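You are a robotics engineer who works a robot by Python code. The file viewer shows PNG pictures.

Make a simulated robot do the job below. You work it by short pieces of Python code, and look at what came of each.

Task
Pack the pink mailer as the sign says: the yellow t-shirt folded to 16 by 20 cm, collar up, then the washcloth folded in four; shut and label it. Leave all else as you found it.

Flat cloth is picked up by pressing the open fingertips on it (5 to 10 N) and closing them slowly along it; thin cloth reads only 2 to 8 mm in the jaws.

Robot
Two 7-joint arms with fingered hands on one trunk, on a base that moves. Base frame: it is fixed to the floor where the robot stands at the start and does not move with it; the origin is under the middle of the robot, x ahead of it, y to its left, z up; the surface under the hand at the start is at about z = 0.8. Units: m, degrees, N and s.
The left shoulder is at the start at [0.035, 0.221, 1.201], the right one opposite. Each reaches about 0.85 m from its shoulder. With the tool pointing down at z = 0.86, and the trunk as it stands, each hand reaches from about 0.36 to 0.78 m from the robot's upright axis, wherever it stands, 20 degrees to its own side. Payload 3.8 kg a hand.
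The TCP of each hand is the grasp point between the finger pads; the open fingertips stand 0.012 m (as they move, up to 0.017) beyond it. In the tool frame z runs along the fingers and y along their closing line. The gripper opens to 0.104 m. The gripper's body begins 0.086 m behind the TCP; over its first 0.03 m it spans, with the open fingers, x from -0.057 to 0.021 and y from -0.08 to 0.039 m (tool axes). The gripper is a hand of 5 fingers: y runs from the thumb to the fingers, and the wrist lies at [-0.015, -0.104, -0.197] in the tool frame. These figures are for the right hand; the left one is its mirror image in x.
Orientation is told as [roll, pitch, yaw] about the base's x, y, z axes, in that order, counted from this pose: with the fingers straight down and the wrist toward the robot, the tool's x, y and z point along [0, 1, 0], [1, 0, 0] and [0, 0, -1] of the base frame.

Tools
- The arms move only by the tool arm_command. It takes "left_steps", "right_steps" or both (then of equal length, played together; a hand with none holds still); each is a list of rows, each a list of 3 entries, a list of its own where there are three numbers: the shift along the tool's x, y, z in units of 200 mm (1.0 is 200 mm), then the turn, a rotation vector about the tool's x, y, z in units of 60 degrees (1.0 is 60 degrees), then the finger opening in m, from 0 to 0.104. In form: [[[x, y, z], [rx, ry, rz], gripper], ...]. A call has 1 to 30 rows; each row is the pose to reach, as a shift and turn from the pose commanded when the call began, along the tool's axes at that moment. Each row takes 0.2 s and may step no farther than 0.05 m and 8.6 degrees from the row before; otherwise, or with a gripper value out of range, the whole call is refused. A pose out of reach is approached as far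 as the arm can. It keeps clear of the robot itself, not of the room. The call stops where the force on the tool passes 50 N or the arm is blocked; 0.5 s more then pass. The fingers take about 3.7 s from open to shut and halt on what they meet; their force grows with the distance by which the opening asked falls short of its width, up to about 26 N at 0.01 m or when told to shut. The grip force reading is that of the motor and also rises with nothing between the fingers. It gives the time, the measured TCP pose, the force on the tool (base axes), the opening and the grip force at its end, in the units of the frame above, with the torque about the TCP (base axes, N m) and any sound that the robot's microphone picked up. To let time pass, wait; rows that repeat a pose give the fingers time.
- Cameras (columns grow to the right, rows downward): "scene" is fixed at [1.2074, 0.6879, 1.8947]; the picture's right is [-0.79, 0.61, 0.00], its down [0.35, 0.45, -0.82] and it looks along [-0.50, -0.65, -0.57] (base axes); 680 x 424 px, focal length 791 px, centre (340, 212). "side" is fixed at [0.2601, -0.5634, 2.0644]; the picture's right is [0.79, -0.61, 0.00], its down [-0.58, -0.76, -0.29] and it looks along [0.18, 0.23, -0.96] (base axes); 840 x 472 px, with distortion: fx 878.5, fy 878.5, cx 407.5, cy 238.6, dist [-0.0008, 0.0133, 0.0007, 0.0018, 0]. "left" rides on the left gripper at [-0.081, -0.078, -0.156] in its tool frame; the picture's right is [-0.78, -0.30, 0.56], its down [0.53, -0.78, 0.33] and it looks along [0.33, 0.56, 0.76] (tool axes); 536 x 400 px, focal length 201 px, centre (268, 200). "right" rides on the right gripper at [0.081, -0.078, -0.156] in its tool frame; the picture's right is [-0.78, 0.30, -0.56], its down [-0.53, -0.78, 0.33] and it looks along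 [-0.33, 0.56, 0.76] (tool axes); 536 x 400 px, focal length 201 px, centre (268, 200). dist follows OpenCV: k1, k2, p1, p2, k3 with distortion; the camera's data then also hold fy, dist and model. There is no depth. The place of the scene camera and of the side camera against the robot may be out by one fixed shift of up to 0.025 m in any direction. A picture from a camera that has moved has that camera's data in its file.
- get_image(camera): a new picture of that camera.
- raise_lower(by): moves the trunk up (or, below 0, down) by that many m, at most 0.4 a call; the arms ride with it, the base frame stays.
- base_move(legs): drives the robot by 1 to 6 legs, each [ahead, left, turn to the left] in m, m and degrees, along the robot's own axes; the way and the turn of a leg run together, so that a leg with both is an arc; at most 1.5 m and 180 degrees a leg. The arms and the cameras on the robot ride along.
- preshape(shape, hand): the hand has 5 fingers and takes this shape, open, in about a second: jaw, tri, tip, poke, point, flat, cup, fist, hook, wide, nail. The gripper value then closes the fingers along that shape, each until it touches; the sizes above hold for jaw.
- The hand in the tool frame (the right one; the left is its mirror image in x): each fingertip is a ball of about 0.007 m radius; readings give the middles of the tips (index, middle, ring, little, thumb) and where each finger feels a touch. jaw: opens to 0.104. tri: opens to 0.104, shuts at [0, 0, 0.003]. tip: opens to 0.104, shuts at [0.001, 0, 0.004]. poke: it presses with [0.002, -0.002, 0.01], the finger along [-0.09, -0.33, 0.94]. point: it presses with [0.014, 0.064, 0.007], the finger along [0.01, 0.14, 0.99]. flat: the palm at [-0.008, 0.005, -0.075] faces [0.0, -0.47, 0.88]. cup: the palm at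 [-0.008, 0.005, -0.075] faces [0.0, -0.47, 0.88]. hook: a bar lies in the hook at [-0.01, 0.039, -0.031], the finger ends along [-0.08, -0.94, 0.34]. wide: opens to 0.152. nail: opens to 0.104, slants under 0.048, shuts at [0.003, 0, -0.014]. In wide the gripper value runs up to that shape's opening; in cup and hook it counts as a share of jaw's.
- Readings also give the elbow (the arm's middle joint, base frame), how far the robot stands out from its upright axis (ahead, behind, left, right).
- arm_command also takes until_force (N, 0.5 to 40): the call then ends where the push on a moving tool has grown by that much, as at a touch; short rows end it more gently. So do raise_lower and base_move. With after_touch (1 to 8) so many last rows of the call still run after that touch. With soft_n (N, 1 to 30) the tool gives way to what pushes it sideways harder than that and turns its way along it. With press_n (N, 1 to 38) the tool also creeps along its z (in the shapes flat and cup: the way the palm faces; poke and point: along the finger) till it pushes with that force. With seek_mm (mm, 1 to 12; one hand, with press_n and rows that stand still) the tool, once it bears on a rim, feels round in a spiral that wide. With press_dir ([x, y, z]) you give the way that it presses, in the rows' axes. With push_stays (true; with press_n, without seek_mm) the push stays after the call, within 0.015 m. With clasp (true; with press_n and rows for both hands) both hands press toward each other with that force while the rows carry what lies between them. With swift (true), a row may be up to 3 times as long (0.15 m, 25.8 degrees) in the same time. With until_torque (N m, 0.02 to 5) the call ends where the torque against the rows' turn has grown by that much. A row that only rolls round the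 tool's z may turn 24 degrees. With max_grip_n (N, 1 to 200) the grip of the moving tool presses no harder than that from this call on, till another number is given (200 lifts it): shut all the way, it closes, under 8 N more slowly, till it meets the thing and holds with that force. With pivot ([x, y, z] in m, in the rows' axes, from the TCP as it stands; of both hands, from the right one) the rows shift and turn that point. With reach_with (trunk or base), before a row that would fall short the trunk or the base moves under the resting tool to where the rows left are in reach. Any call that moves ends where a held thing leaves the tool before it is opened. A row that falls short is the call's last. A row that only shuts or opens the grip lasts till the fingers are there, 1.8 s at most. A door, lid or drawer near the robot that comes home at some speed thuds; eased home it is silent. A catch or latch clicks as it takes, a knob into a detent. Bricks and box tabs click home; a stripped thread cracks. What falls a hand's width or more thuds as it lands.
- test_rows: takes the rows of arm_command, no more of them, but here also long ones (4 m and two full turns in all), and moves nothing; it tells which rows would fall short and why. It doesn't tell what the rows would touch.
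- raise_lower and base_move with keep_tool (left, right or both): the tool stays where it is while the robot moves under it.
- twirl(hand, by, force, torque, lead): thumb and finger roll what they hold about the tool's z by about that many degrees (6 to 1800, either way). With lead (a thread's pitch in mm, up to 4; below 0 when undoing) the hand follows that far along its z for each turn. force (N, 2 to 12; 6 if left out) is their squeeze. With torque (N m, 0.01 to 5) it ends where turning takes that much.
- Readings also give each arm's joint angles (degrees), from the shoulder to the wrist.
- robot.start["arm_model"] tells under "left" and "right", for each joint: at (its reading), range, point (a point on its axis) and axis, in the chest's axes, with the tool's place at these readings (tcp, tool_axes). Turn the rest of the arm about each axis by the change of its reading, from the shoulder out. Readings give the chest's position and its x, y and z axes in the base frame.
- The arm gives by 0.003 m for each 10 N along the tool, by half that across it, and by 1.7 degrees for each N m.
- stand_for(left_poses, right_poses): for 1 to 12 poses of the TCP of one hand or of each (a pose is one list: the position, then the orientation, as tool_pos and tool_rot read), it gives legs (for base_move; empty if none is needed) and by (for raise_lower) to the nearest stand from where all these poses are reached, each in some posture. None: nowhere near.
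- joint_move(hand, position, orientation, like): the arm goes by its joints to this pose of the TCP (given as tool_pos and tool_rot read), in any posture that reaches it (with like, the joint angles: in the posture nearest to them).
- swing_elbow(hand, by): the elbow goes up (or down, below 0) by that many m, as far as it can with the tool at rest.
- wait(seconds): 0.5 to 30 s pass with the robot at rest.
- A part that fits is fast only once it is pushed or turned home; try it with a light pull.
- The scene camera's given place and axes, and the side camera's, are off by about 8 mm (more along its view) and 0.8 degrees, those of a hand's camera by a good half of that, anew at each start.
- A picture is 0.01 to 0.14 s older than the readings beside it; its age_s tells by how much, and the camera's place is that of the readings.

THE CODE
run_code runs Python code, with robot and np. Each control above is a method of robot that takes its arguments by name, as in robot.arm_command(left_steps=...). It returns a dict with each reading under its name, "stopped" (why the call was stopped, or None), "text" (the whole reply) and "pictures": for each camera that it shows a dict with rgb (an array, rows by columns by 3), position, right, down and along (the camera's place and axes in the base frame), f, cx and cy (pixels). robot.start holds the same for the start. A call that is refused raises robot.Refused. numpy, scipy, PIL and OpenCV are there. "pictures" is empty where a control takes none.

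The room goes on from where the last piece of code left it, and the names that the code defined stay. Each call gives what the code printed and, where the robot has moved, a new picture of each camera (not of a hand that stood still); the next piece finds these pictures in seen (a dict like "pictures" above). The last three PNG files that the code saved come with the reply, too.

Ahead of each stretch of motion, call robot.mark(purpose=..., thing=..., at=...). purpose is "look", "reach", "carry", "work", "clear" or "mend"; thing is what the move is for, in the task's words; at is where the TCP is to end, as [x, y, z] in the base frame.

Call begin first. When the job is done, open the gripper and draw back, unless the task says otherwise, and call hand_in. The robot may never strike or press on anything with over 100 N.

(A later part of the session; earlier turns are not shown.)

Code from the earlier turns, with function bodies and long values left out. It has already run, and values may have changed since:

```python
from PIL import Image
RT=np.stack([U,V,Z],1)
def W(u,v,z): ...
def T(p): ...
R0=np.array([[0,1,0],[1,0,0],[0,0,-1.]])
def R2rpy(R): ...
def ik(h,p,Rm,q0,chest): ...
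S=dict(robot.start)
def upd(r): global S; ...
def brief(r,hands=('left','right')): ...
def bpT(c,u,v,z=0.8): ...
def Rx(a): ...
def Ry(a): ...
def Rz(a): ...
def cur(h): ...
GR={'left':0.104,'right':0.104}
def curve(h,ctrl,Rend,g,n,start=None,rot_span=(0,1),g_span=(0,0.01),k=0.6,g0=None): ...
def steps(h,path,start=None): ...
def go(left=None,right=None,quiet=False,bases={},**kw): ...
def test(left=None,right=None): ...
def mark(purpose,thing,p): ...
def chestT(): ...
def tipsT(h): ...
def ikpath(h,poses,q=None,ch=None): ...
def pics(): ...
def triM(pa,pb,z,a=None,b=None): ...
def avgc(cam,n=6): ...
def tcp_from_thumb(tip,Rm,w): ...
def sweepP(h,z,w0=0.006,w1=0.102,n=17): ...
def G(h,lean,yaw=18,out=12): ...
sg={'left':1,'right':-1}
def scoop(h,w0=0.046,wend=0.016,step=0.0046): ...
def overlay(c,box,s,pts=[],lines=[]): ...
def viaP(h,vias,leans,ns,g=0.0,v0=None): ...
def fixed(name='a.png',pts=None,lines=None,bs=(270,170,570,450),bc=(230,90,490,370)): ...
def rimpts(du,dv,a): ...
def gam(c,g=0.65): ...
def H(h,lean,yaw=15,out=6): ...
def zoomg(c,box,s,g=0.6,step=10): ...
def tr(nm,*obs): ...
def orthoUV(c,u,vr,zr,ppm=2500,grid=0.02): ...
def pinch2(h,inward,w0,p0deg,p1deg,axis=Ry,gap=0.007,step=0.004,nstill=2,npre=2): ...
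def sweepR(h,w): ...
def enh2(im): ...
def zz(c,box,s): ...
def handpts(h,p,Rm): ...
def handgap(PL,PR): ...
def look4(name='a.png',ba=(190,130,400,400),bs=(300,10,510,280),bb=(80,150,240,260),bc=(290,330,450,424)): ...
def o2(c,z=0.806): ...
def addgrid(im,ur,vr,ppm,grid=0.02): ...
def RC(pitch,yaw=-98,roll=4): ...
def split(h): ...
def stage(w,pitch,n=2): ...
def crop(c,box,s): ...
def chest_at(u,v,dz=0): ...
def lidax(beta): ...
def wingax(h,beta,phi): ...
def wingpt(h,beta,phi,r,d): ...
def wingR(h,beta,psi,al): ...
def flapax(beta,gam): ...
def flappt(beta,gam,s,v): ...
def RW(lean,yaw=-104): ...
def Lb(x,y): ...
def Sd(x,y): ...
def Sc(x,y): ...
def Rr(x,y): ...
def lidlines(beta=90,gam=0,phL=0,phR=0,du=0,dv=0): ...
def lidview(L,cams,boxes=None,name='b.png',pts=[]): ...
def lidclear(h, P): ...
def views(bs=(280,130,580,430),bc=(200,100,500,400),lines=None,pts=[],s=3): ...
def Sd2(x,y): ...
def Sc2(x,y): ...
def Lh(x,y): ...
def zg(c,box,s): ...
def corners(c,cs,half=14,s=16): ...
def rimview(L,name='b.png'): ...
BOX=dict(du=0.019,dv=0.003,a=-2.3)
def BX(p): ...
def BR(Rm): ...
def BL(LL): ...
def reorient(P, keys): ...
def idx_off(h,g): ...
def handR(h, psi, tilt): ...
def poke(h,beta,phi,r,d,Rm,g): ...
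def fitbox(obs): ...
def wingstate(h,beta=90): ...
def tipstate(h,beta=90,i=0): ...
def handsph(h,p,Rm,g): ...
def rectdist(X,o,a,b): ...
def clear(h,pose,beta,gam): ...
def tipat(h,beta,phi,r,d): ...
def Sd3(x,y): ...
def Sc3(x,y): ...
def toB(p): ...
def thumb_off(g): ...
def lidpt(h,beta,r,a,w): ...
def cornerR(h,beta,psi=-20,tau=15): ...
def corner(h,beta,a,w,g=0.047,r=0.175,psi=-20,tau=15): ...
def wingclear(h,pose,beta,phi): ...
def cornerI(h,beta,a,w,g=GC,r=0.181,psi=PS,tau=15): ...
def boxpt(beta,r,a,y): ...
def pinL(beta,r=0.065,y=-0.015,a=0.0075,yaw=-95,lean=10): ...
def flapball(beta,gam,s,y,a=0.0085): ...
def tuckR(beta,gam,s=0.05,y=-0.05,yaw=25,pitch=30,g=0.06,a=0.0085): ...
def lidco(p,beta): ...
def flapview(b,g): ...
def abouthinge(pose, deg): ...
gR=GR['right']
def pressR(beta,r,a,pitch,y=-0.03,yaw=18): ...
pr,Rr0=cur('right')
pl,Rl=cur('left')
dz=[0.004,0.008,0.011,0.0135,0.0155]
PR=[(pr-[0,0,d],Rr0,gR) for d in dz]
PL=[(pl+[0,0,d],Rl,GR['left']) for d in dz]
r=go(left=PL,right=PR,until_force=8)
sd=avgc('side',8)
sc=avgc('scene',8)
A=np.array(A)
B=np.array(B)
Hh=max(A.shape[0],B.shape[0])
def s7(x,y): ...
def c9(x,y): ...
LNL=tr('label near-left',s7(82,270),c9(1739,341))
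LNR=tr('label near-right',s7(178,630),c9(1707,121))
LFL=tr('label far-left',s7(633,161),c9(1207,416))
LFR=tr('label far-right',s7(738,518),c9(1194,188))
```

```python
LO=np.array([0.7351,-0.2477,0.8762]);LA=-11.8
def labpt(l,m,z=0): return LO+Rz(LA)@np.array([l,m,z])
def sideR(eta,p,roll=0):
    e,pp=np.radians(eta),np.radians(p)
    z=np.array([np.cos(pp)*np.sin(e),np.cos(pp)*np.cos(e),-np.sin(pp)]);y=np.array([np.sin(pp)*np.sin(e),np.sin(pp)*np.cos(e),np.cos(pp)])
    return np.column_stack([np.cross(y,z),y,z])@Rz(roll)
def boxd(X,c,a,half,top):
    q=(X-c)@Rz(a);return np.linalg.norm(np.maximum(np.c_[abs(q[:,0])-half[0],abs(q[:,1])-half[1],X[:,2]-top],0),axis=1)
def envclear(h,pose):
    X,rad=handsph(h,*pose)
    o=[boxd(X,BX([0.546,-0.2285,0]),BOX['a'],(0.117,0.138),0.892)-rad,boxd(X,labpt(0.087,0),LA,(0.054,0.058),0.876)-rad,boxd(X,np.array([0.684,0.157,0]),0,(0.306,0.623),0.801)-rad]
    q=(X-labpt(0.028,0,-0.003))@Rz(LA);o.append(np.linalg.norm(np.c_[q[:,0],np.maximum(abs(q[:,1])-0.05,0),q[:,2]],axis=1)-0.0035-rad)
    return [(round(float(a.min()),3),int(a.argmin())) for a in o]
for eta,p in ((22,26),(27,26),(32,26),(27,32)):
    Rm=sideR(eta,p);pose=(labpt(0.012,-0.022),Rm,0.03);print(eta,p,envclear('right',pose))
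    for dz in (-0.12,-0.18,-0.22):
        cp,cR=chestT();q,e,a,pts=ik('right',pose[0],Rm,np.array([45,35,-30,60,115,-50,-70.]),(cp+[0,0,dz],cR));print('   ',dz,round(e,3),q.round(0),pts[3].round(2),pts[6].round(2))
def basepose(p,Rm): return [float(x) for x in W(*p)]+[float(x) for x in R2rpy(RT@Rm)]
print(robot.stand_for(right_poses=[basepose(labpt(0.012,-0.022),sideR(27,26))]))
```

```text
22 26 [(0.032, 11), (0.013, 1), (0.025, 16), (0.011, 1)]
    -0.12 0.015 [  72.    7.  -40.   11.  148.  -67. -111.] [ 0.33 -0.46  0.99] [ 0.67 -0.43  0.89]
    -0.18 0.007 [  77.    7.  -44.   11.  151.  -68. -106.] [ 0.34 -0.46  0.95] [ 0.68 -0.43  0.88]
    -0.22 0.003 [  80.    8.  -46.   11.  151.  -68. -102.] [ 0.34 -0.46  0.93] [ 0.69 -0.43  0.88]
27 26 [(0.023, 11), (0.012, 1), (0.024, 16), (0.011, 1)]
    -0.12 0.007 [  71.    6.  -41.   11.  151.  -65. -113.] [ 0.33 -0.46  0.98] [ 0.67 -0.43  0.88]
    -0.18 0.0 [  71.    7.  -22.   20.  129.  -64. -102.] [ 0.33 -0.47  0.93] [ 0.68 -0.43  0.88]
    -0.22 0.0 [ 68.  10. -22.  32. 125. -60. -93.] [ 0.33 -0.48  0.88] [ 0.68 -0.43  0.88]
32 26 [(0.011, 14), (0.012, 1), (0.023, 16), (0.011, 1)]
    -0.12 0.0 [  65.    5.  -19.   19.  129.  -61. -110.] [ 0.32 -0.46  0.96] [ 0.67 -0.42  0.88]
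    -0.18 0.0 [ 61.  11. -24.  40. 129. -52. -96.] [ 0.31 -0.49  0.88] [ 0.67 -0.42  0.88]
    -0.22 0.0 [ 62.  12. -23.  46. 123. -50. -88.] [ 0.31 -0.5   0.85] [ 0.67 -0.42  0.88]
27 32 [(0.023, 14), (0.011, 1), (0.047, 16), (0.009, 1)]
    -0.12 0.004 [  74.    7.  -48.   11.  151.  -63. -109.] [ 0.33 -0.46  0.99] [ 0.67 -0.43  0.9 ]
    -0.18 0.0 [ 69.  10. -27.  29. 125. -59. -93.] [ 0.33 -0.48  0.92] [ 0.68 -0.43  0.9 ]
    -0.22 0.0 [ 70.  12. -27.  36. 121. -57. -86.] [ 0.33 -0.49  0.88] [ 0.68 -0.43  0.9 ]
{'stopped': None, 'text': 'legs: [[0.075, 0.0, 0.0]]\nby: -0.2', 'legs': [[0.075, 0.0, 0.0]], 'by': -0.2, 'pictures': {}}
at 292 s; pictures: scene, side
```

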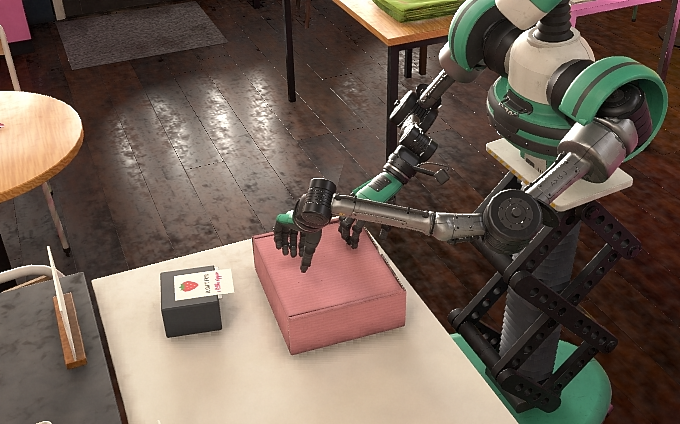

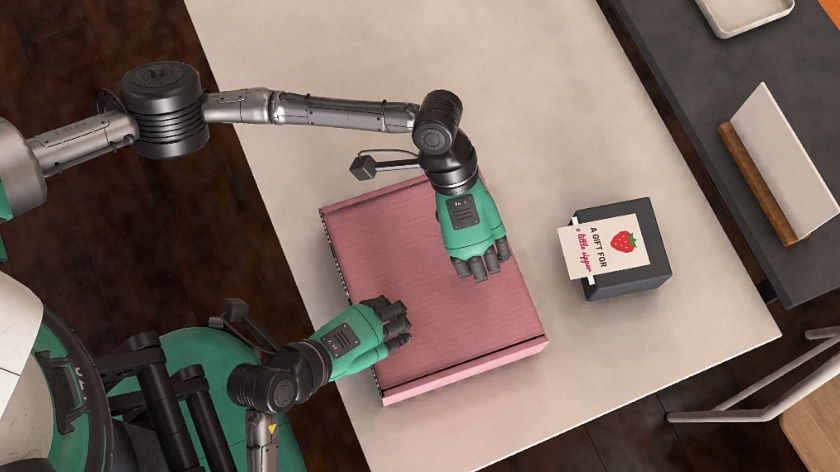

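```python
RLAB=sideR(30,32);PIN=labpt(0.0115,-0.021,0.002)
RWAIT=BR(Rx(-22)@Ry(-15)@Rz(-95)@R0)
pw=np.array([0.565,-0.11,0.955])
mid=np.array([0.665,-0.345,0.945])
PR=curve('right',[np.array([0.445,-0.245,0.96]),np.array([0.52,-0.33,0.985]),mid],sideR(30,36),0.034,16,rot_span=(0.08,1),g_span=(0.1,0.7))
PL=curve('left',[np.array([0.595,-0.18,0.96]),pw],RWAIT,0.012,16,rot_span=(0,1),g_span=(0,0.6))
print(steps('right',PR),steps('left',PL),handgap(PL,PR))
print([envclear('right',p)[0] for p in PR]);test(left=PL,right=PR)
cp,cR=chestT();ch=(cp+[0,0,-0.19],cR)
q=ikpath('right',PR[3::4]);q=ikpath('right',[PR[-1],(PIN-0.045*np.array([0.5,0.866,0]),RLAB),(PIN,RLAB),(PIN+[-0.02,0,0.04],RLAB),((0.503,-0.215,0.927),sideR(22.6,33))],q,ch)
q=ikpath('left',PL[-1:]);q=ikpath('left',[PL[-1],((0.56,-0.175,0.9),RWAIT),((0.5,-0.21,0.9),BR(Ry(-10)@Rz(-95)@R0))],q,ch)
print(envclear('right',(PIN,RLAB,0.034)),envclear('right',(PIN,RLAB,0.003)))
```

```text
(np.float64(0.0258), np.float64(5.6)) (np.float64(0.0094), np.float64(1.9)) [0.055 0.052 0.049 0.046 0.042 0.038 0.037 0.041 0.049 0.06  0.077 0.098 0.119 0.138 0.155 0.168]
[(0.003, 0), (0.011, 0), (0.015, 4), (0.015, 4), (0.021, 4), (0.029, 4), (0.036, 4), (0.041, 4), (0.045, 4), (0.046, 4), (0.045, 4), (0.042, 4), (0.037, 4), (0.033, 4), (0.028, 4), (0.025, 4)]
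every row is in reach
left fingertips at the last pose, as now bent (base frame): [[0.505, -0.269, 0.958], [0.52, -0.274, 0.963], [0.534, -0.278, 0.971], [0.546, -0.279, 0.986], [0.529, -0.229, 0.943]]
right fingertips at the last pose, as now bent (base frame): [[0.572, -0.478, 0.973], [0.584, -0.49, 0.974], [0.594, -0.503, 0.976], [0.597, -0.52, 0.982], [0.541, -0.517, 0.907]]
right [ 0.45  -0.252  0.925] err 0.000 0.0 q [ 26.  35. -49. 132.   5. -73.  46.] elbow [ 0.16 -0.6   0.98] wrist [ 0.35 -0.31  1.05]
right [ 0.5   -0.289  0.959] err 0.000 0.0 q [ 29.  54. -44. 127.  24. -35.  38.] elbow [ 0.15 -0.67  1.04] wrist [ 0.4  -0.39  1.05]
right [ 0.591 -0.33   0.961] err 0.000 0.0 q [ 62.  59. -78.  97.   9.  14.  62.] elbow [ 0.2  -0.68  1.11] wrist [ 0.5  -0.46  1.02]
right [ 0.665 -0.345  0.945] err 0.000 0.0 q [ 65.  41. -79.  59.   6.  45.  62.] elbow [ 0.27 -0.62  1.09] wrist [ 0.59 -0.5   0.98]
right [ 0.665 -0.345  0.945] err 0.000 0.0 q [ 88.  51. -85.  77.   0.  35.  85.] elbow [ 0.26 -0.66  0.99] wrist [ 0.59 -0.5   0.98]
right [ 0.72  -0.31   0.878] err 0.000 0.0 q [ 78.  34. -80.  52.   4.  43.  73.] elbow [ 0.3  -0.58  0.94] wrist [ 0.65 -0.46  0.9 ]
right [ 0.742 -0.271  0.878] err 0.000 0.0 q [ 80.  24. -80.  41.   4.  45.  73.] elbow [ 0.33 -0.54  0.95] wrist [ 0.67 -0.42  0.9 ]
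right [ 0.722 -0.271  0.918] err 0.000 0.0 q [ 83.  32. -81.  56.   4.  37.  77.] elbow [ 0.31 -0.58  0.96] wrist [ 0.65 -0.42  0.94]
right [ 0.503 -0.215  0.927] err 0.000 0.0 q [ 73.  58. -76. 115.   5.  12.  73.] elbow [ 0.22 -0.68  0.95] wrist [ 0.45 -0.38  0.95]
left [ 0.565 -0.11   0.955] err 0.000 0.0 q [ 49.  37. -35.  81. 104. -74. -82.] elbow [0.24 0.16 1.04] wrist [0.55 0.01 1.07]
left [ 0.565 -0.11   0.955] err 0.000 0.0 q [ 69.  36. -33.  82. 107. -85. -64.] elbow [0.28 0.16 0.93] wrist [0.55 0.01 1.07]
left [ 0.56  -0.175  0.9  ] err 0.000 0.0 q [ 64.  32. -38.  86. 101. -76. -63.] elbow [0.28 0.14 0.9 ] wrist [ 0.55 -0.05  1.02]
left [ 0.5  -0.21  0.9 ] err 0.000 0.0 q [ 75.  28. -49.  95.  90. -88. -42.] elbow [0.31 0.11 0.94] wrist [ 0.5  -0.14  1.05]
[(0.014, 14), (0.014, 1), (0.047, 4), (0.013, 1)] [(0.014, 14), (0.003, 2), (0.049, 16), (0.0, 1)]
at 292 s; pictures: scene, side
```

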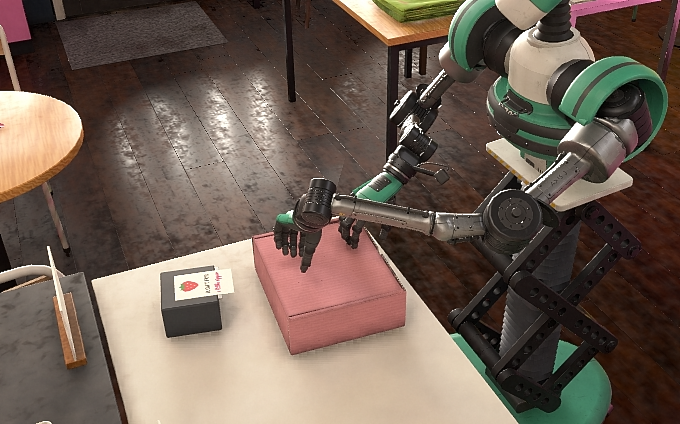

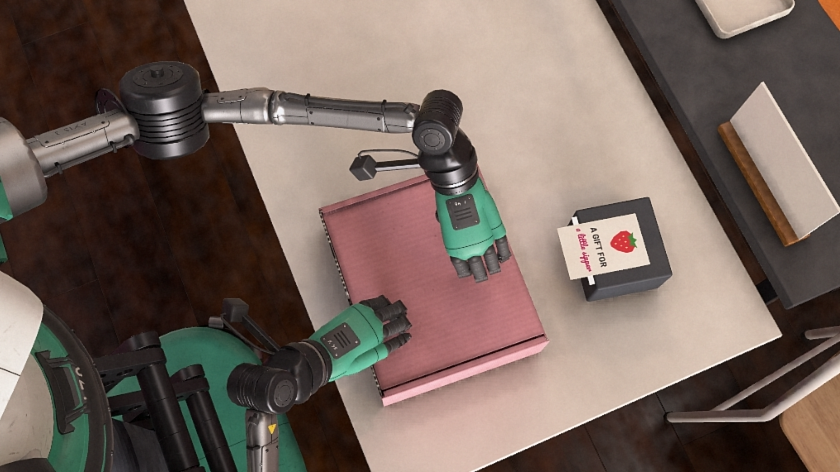

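```python
RLAB=sideR(28.5,32)
PL=curve('left',[np.array([0.595,-0.18,0.96]),pw],RWAIT,0.012,9,rot_span=(0,1),g_span=(0,0.6));PL+=[PL[-1]]*(len(PR)-len(PL))
print(steps('left',PL),handgap(PL,PR).min())
mark('reach','gift label',mid)
r=go(left=PL,right=PR)
Lc,Rc,sd,sc=views(bs=(300,150,680,450),bc=(140,150,420,400),lines=BL([]))
```

```text
(np.float64(0.0167), np.float64(3.4)) 0.047
t 295.9 stopped: None
  left uvz [ 0.5654 -0.1096  0.9549] rpyT [ 16.8 -20.5 -99.3] F [-0.  -0.2  0.3] w 0.0122 gf 0.1 q [49.4, 37.2, -35.8, 80.5, 103.9, -73.7, -82.5]
  right uvz [ 0.6653 -0.3442  0.9425] rpyT [  0.6 -53.8  59.9] F [-0.4  0.2  0.1] w 0.0346 gf 0.0 q [84.0, 38.3, -115.5, 58.0, 41.9, 51.0, 46.8]
  | left joints allow a turn about the tool's z of: [110.0, -170.0]
  | right joints allow a turn about the tool's z of: [40.0, -40.0]
at 296 s; pictures: scene, right, left, side, c.png, a.png
```

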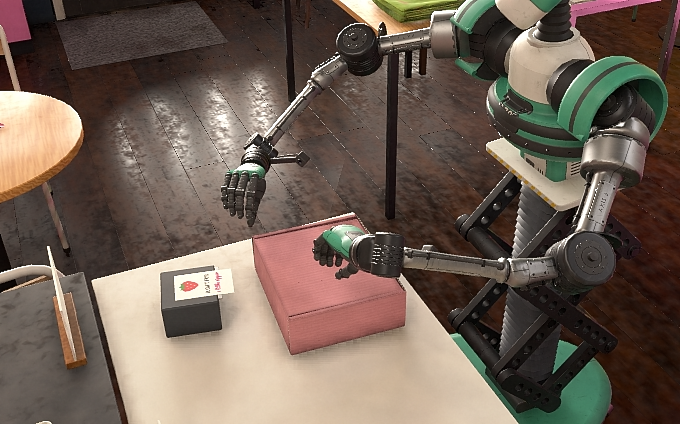

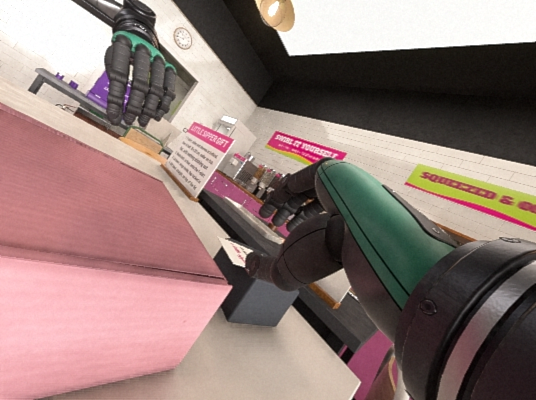

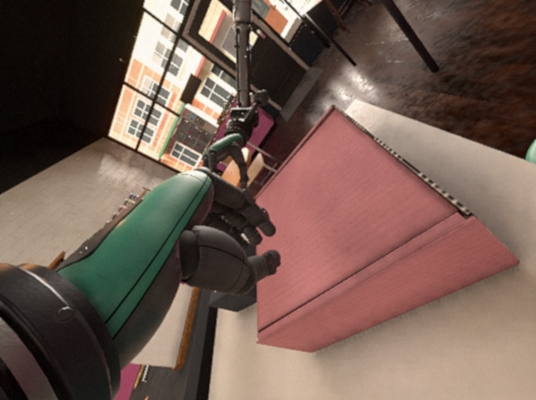

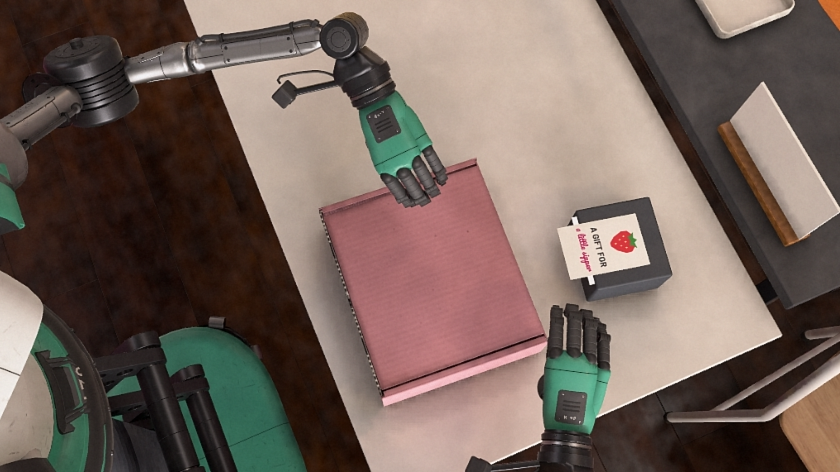

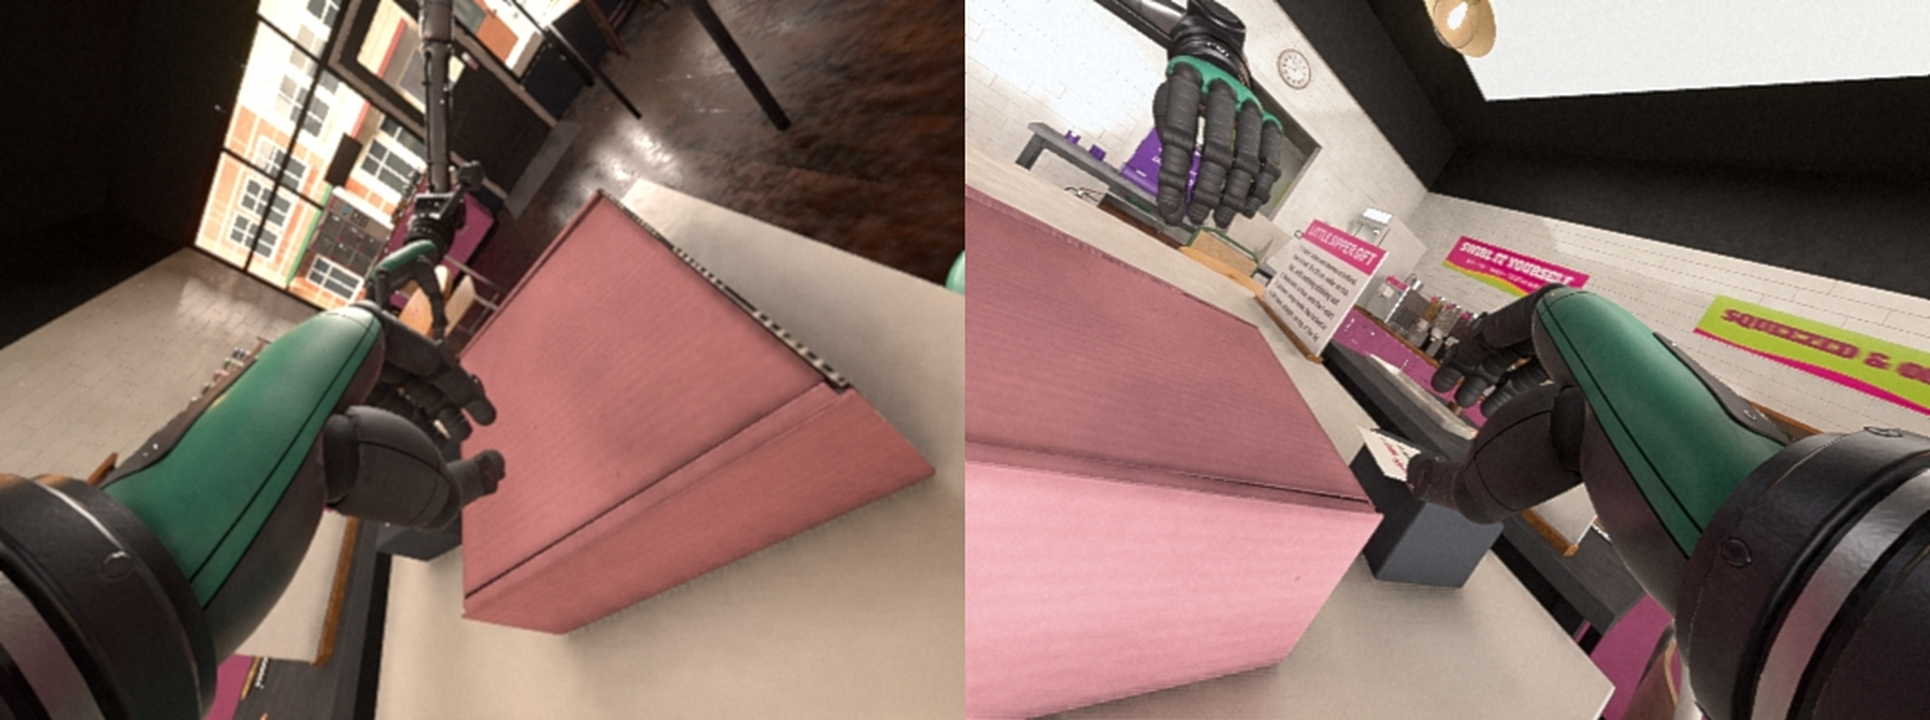

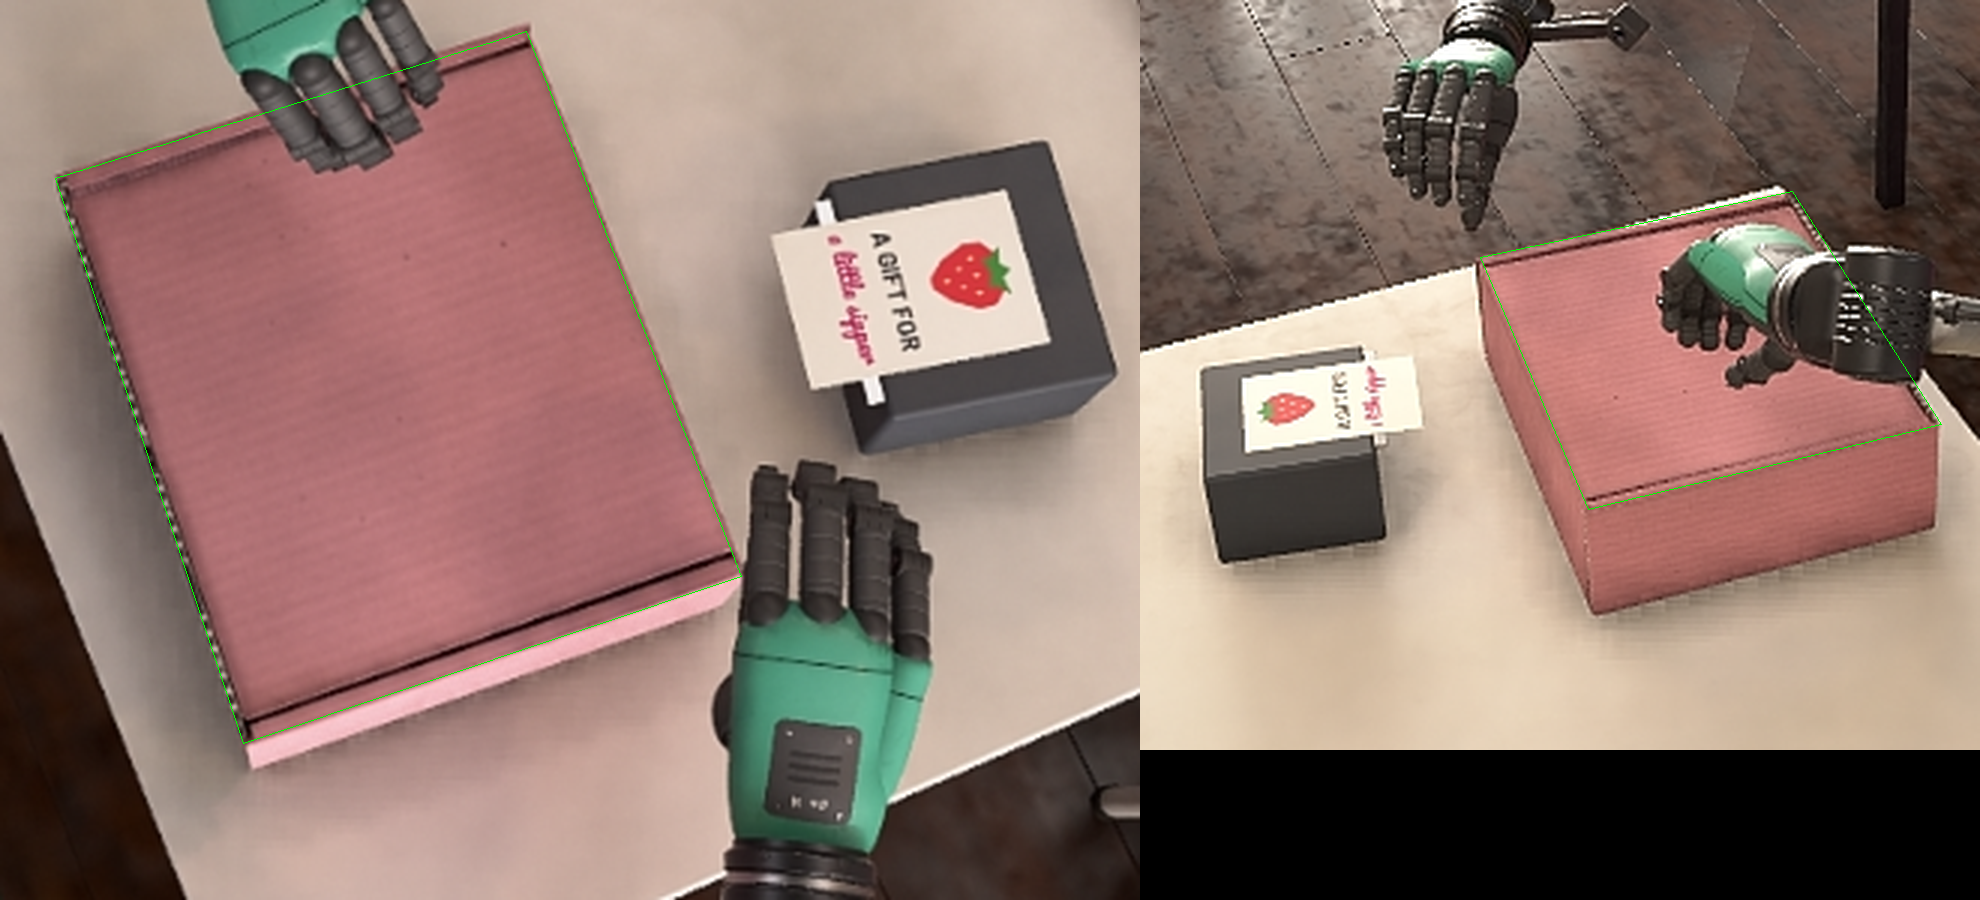

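```python
mark('reach','gift label',cur('right')[0])
r=upd(robot.raise_lower(by=-0.18,keep_tool='both'));brief(r)
print(S['trunk travel left (down, up)'],T(S['left_elbow']),T(S['right_elbow']),S['stands out'])
hz=np.array([np.sin(np.radians(28.5)),np.cos(np.radians(28.5)),0])
pre=PIN-0.042*hz+[0,0,0.002]
PR=curve('right',[np.array([0.70,-0.345,0.945]),np.array([0.708,-0.334,0.885]),pre],RLAB,0.034,8)
PR2=[(pre+(PIN-pre)*k,RLAB,0.034) for k in (0.3,0.6,0.85,1)]
for p in PR+PR2: print(p[0].round(3),envclear('right',p))
test(right=PR+PR2)
```

```text
t 299.2 stopped: None
  left uvz [ 0.565  -0.1097  0.9551] rpyT [ 17.1 -20.7 -99.3] F [ 0.4 -0.3  0.4] w 0.0122 gf 0.1 q [75.7, 44.2, -27.6, 100.1, 109.3, -82.3, -54.8]
  right uvz [ 0.6653 -0.3442  0.9435] rpyT [  0.3 -53.7  60. ] F [-0.3  0.5  0.2] w 0.0346 gf 0.1 q [128.8, 61.0, -119.2, 96.5, 31.8, 30.8, 63.7]
[-0.097, 0.359] [0.3168 0.1889 0.903 ] [ 0.281  -0.6903  1.0431] [0.7, 0.37, 0.5, 0.54]
[ 0.673 -0.344  0.943] [(0.024, 4), (0.1, 2), (0.113, 4), (0.1, 2)]
[ 0.682 -0.343  0.939] [(0.025, 4), (0.092, 4), (0.109, 4), (0.091, 4)]
[ 0.692 -0.341  0.929] [(0.026, 4), (0.078, 4), (0.098, 4), (0.078, 4)]
[ 0.701 -0.336  0.914] [(0.024, 5), (0.061, 1), (0.084, 4), (0.061, 1)]
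[ 0.709 -0.329  0.899] [(0.025, 5), (0.044, 2), (0.069, 4), (0.043, 1)]
[ 0.715 -0.321  0.888] [(0.028, 5), (0.029, 2), (0.057, 4), (0.029, 1)]
[ 0.719 -0.313  0.882] [(0.025, 6), (0.021, 2), (0.051, 4), (0.021, 1)]
[ 0.722 -0.308  0.88 ] [(0.023, 6), (0.019, 2), (0.049, 4), (0.018, 1)]
[ 0.728 -0.296  0.88 ] [(0.02, 6), (0.018, 2), (0.049, 4), (0.016, 1)]
[ 0.734 -0.285  0.879] [(0.022, 6), (0.017, 1), (0.048, 4), (0.014, 1)]
[ 0.739 -0.276  0.878] [(0.024, 14), (0.015, 1), (0.048, 4), (0.013, 1)]
[ 0.742 -0.271  0.878] [(0.018, 14), (0.014, 1), (0.047, 4), (0.013, 1)]
every row is in reach
right fingertips at the last pose, as now bent (base frame): [[0.656, -0.434, 0.895], [0.668, -0.445, 0.895], [0.678, -0.458, 0.898], [0.683, -0.475, 0.906], [0.642, -0.457, 0.854]]
at 299 s; pictures: scene, side
```

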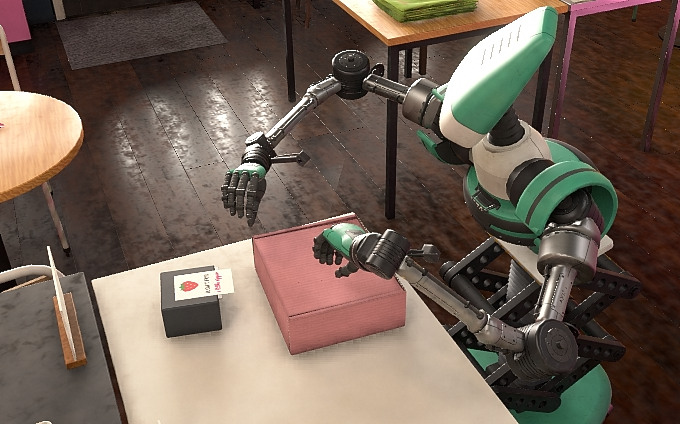

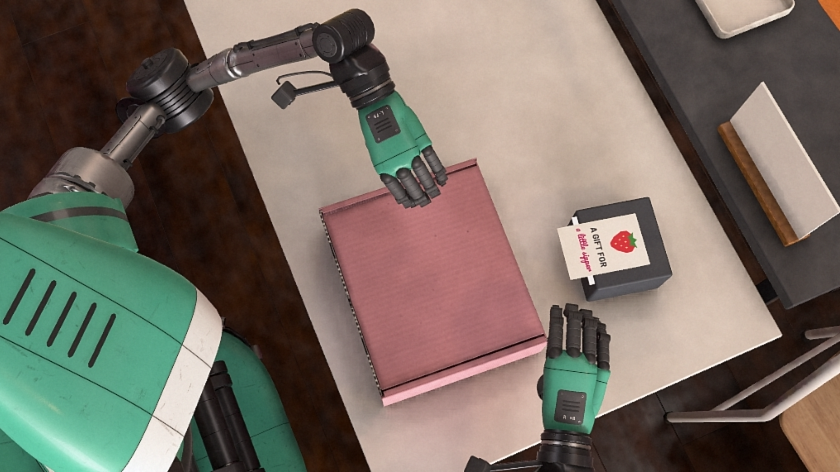

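```python
mark('reach','gift label',PIN)
r=go(right=PR+PR2)
tp=tipsT('right');print([((p-LO)@Rz(LA)).round(4) for p in tp])
def labview(pts=[],lines=[],bs=(520,190,690,360),bc=(150,190,300,345)):
    global Lc,Rc,sd,sc
    Lc,Rc=pics();sd=avgc('side');sc=avgc('scene')
    lidview(lines,[(sd,bs,4),(sc,bc,4),(Rc,(180,160,340,330),4)],name='a.png',pts=pts)
LABL=[[labpt(0,0.038),labpt(0.1143,0.038),labpt(0.1143,-0.038),labpt(0,-0.038),labpt(0,0.038)]]
labview(list(tp),LABL)
```

```text
t 302.1 stopped: None
  left uvz [ 0.5653 -0.1096  0.9541] rpyT [ 17.1 -20.7 -99.3] F [ 0.1 -0.3  0.5] w 0.0122 gf 0.1 q [75.6, 44.2, -27.6, 100.1, 109.2, -82.3, -54.9]
  right uvz [ 0.742  -0.2703  0.8774] rpyT [  0.3 -57.9  61. ] F [-0.3  0.3 -0.1] w 0.0346 gf 0.0 q [108.6, 39.6, -108.1, 71.6, 40.2, 37.1, 52.2]
  | right joints allow a turn about the tool's z of: [30.0, -60.0]
[array([ 0.0096, -0.0037,  0.0197]), array([ 0.027 , -0.0085,  0.0191]), array([ 0.0407, -0.0166,  0.0223]), array([ 0.053 , -0.0286,  0.0297]), array([ 0.0084, -0.0313, -0.0219])]
at 302 s; pictures: scene, right, side, a.png
```

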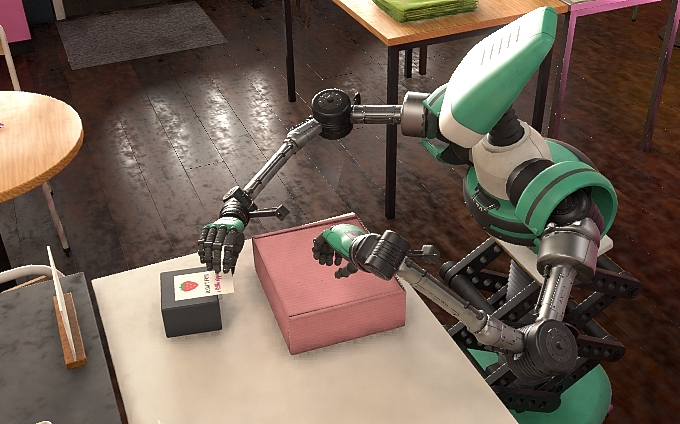

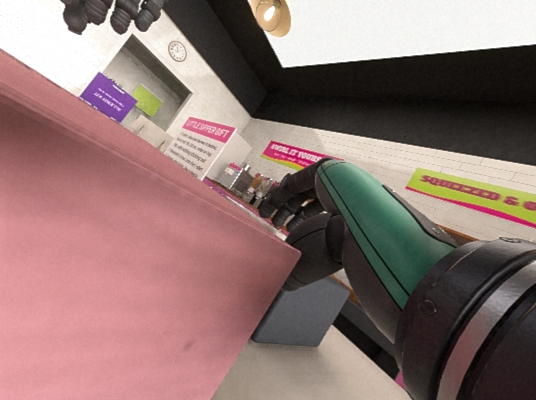

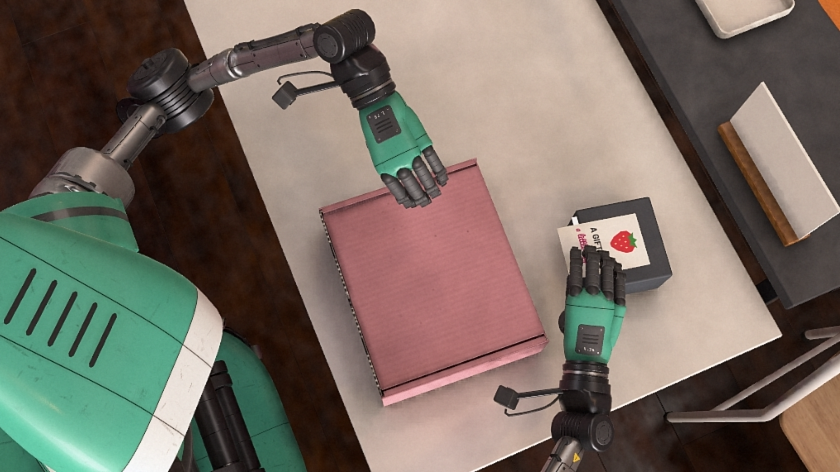

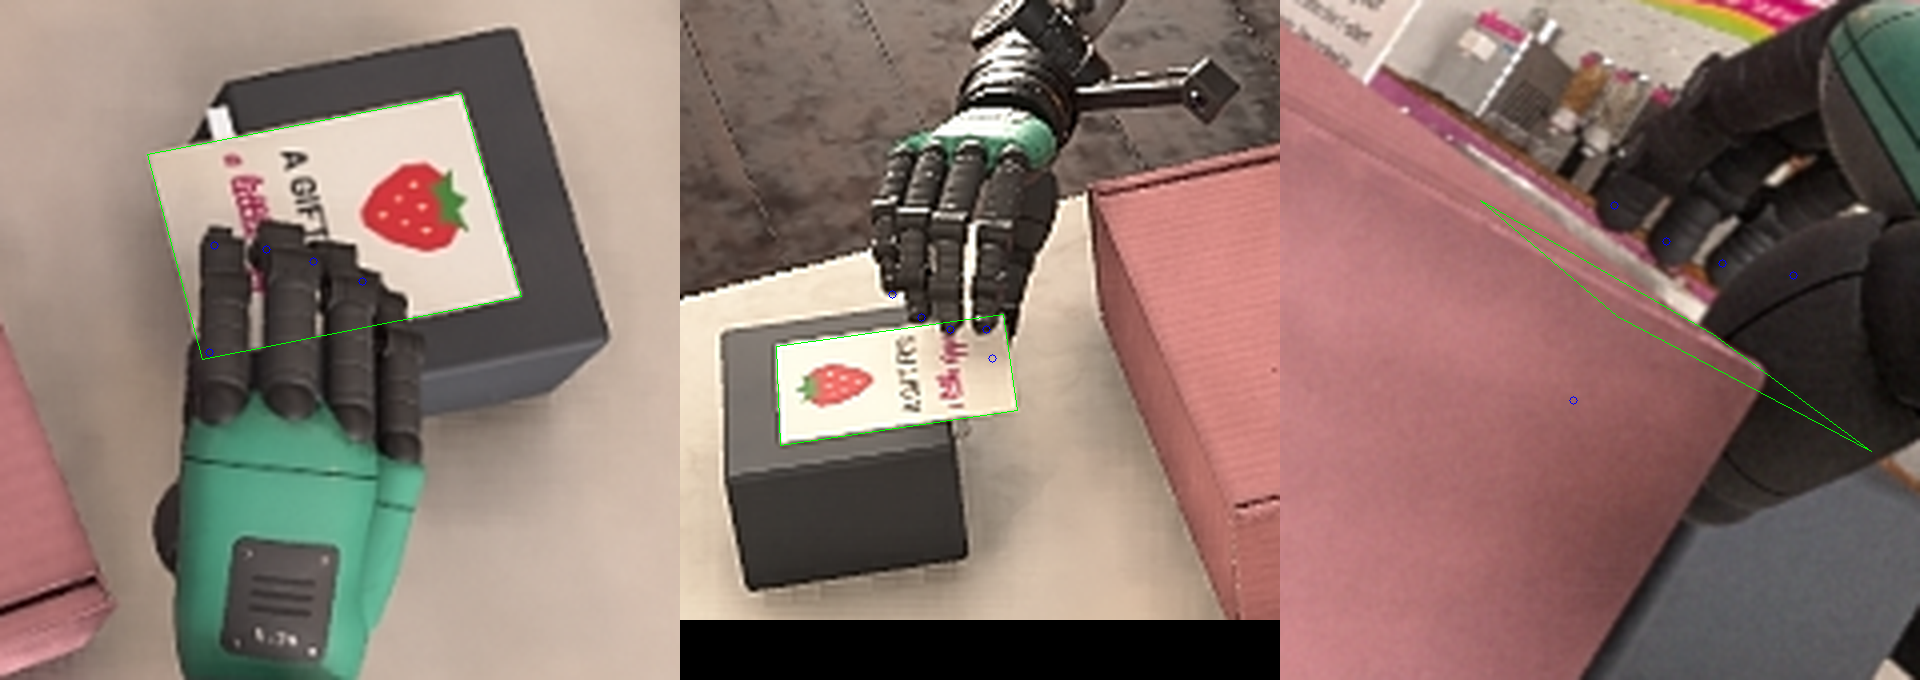

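```python
mark('reach','gift label',PIN)
r=go(right=[(PIN,RLAB,0.012),(PIN,RLAB,0.0)],max_grip_n=6)
tp=tipsT('right');print([((p-LO)@Rz(LA)).round(4) for p in tp],T(S['right_moment']))
labview(list(tp),LABL)
```

```text
t 304.4 stopped: None
  left uvz [ 0.5651 -0.1093  0.954 ] rpyT [ 17.1 -20.7 -99.3] F [-0.1 -0.2  0.7] w 0.0122 gf 0.1 q [75.6, 44.2, -27.6, 100.1, 109.2, -82.2, -54.9]
  right uvz [ 0.7421 -0.27    0.8792] rpyT [  0.1 -58.1  61.8] F [1.6 1.9 2.7] w 0.0 gf 6.3 q [108.7, 39.2, -108.3, 70.9, 39.8, 37.9, 52.8]
  | right_touch: [[0.0062, -0.0018, 0.0062], [-0.0119, -0.0007, 0.0061], [-0.0274, 0.0001, 0.002], -, [-0.0002, -0.0043, -0.0014]]
  | right joints allow a turn about the tool's z of: [30.0, -60.0]
[array([ 0.0077, -0.0138,  0.0041]), array([ 0.0235, -0.0181,  0.0049]), array([ 0.0401, -0.0249,  0.006 ]), array([ 0.0505, -0.0415,  0.0113]), array([ 0.01  , -0.0218, -0.0055])] [ 0.079  -0.1448 -0.03  ]
at 304 s; pictures: scene, right, side, a.png
```

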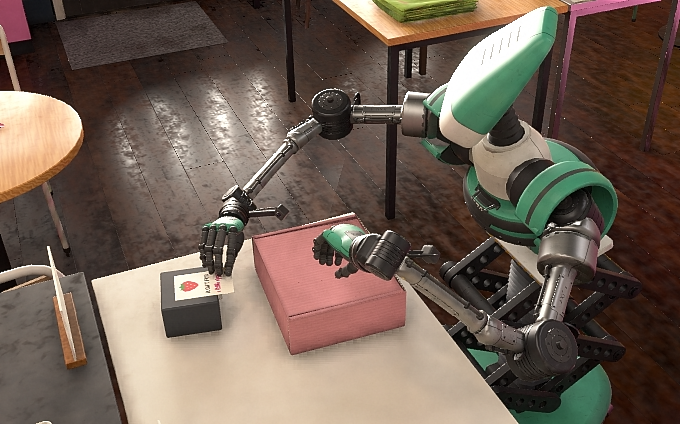

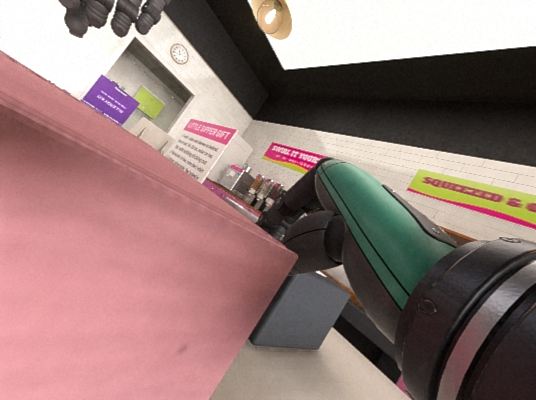

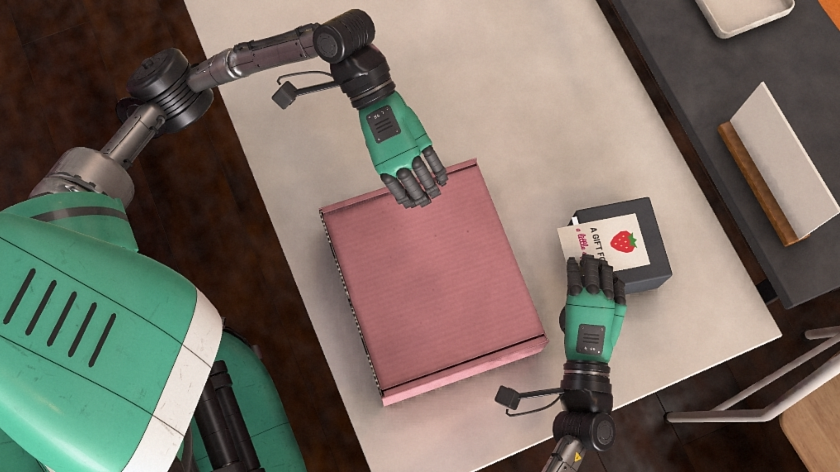

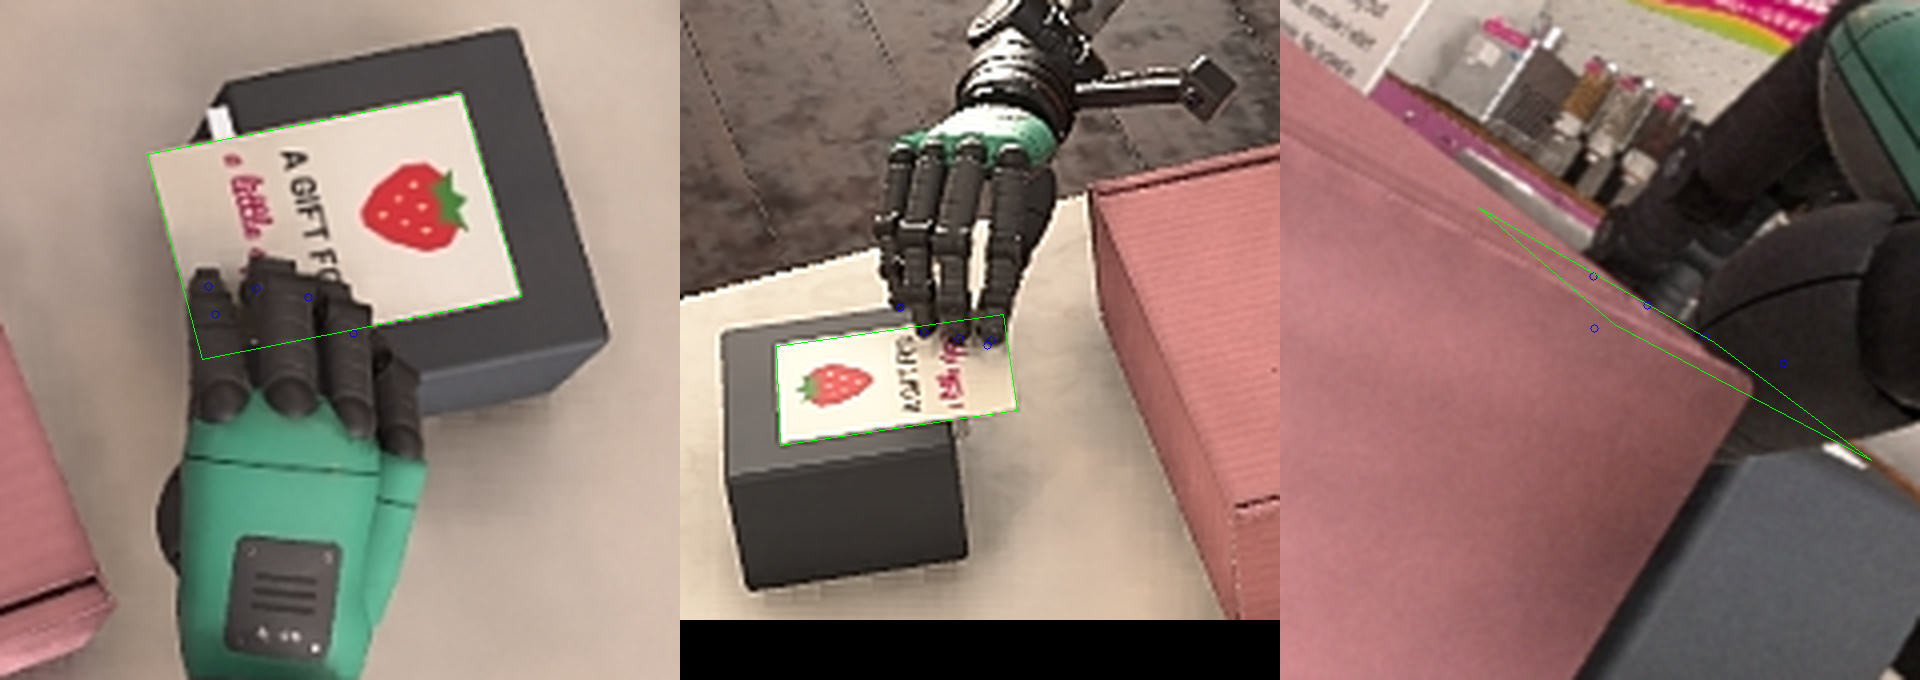

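```python
import inspect
print(cur('right')); print(cur('left')); print(GR)
print(tipsT('right'))
print(PIN, LO, LA)
```

```text
(array([ 0.7421, -0.27  ,  0.8792]), array([[-0.882 ,  0.2497,  0.3996],
       [ 0.4712,  0.4657,  0.749 ],
       [ 0.0009,  0.849 , -0.5284]]))
(array([ 0.5651, -0.1093,  0.954 ]), array([[ 0.96  , -0.1512,  0.2356],
       [-0.0519, -0.9231, -0.3809],
       [ 0.2751,  0.3535, -0.8941]]))
{'left': np.float64(0.012), 'right': 0.0}
[[ 0.7398 -0.2628  0.8803]
 [ 0.7544 -0.2703  0.8811]
 [ 0.7692 -0.2803  0.8822]
 [ 0.776  -0.2986  0.8875]
 [ 0.7405 -0.2711  0.8707]]
[ 0.7421 -0.2706  0.8782] [ 0.7351 -0.2477  0.8762] -11.8
at 304 s; pictures: none, as the robot has not moved
```

```python
Lc,Rc,sd,sc=views(bs=(250,130,700,430),bc=(130,100,480,400),lines=[LABL] if not isinstance(LABL,list) else LABL)
print(np.shape(LABL))
Image.fromarray(np.clip(sd['rgb'],0,255).astype(np.uint8)).resize((1680,944),Image.LANCZOS).save('b.png')
```

```text
(1, 5, 3)
at 304 s; pictures: c.png, b.png
```

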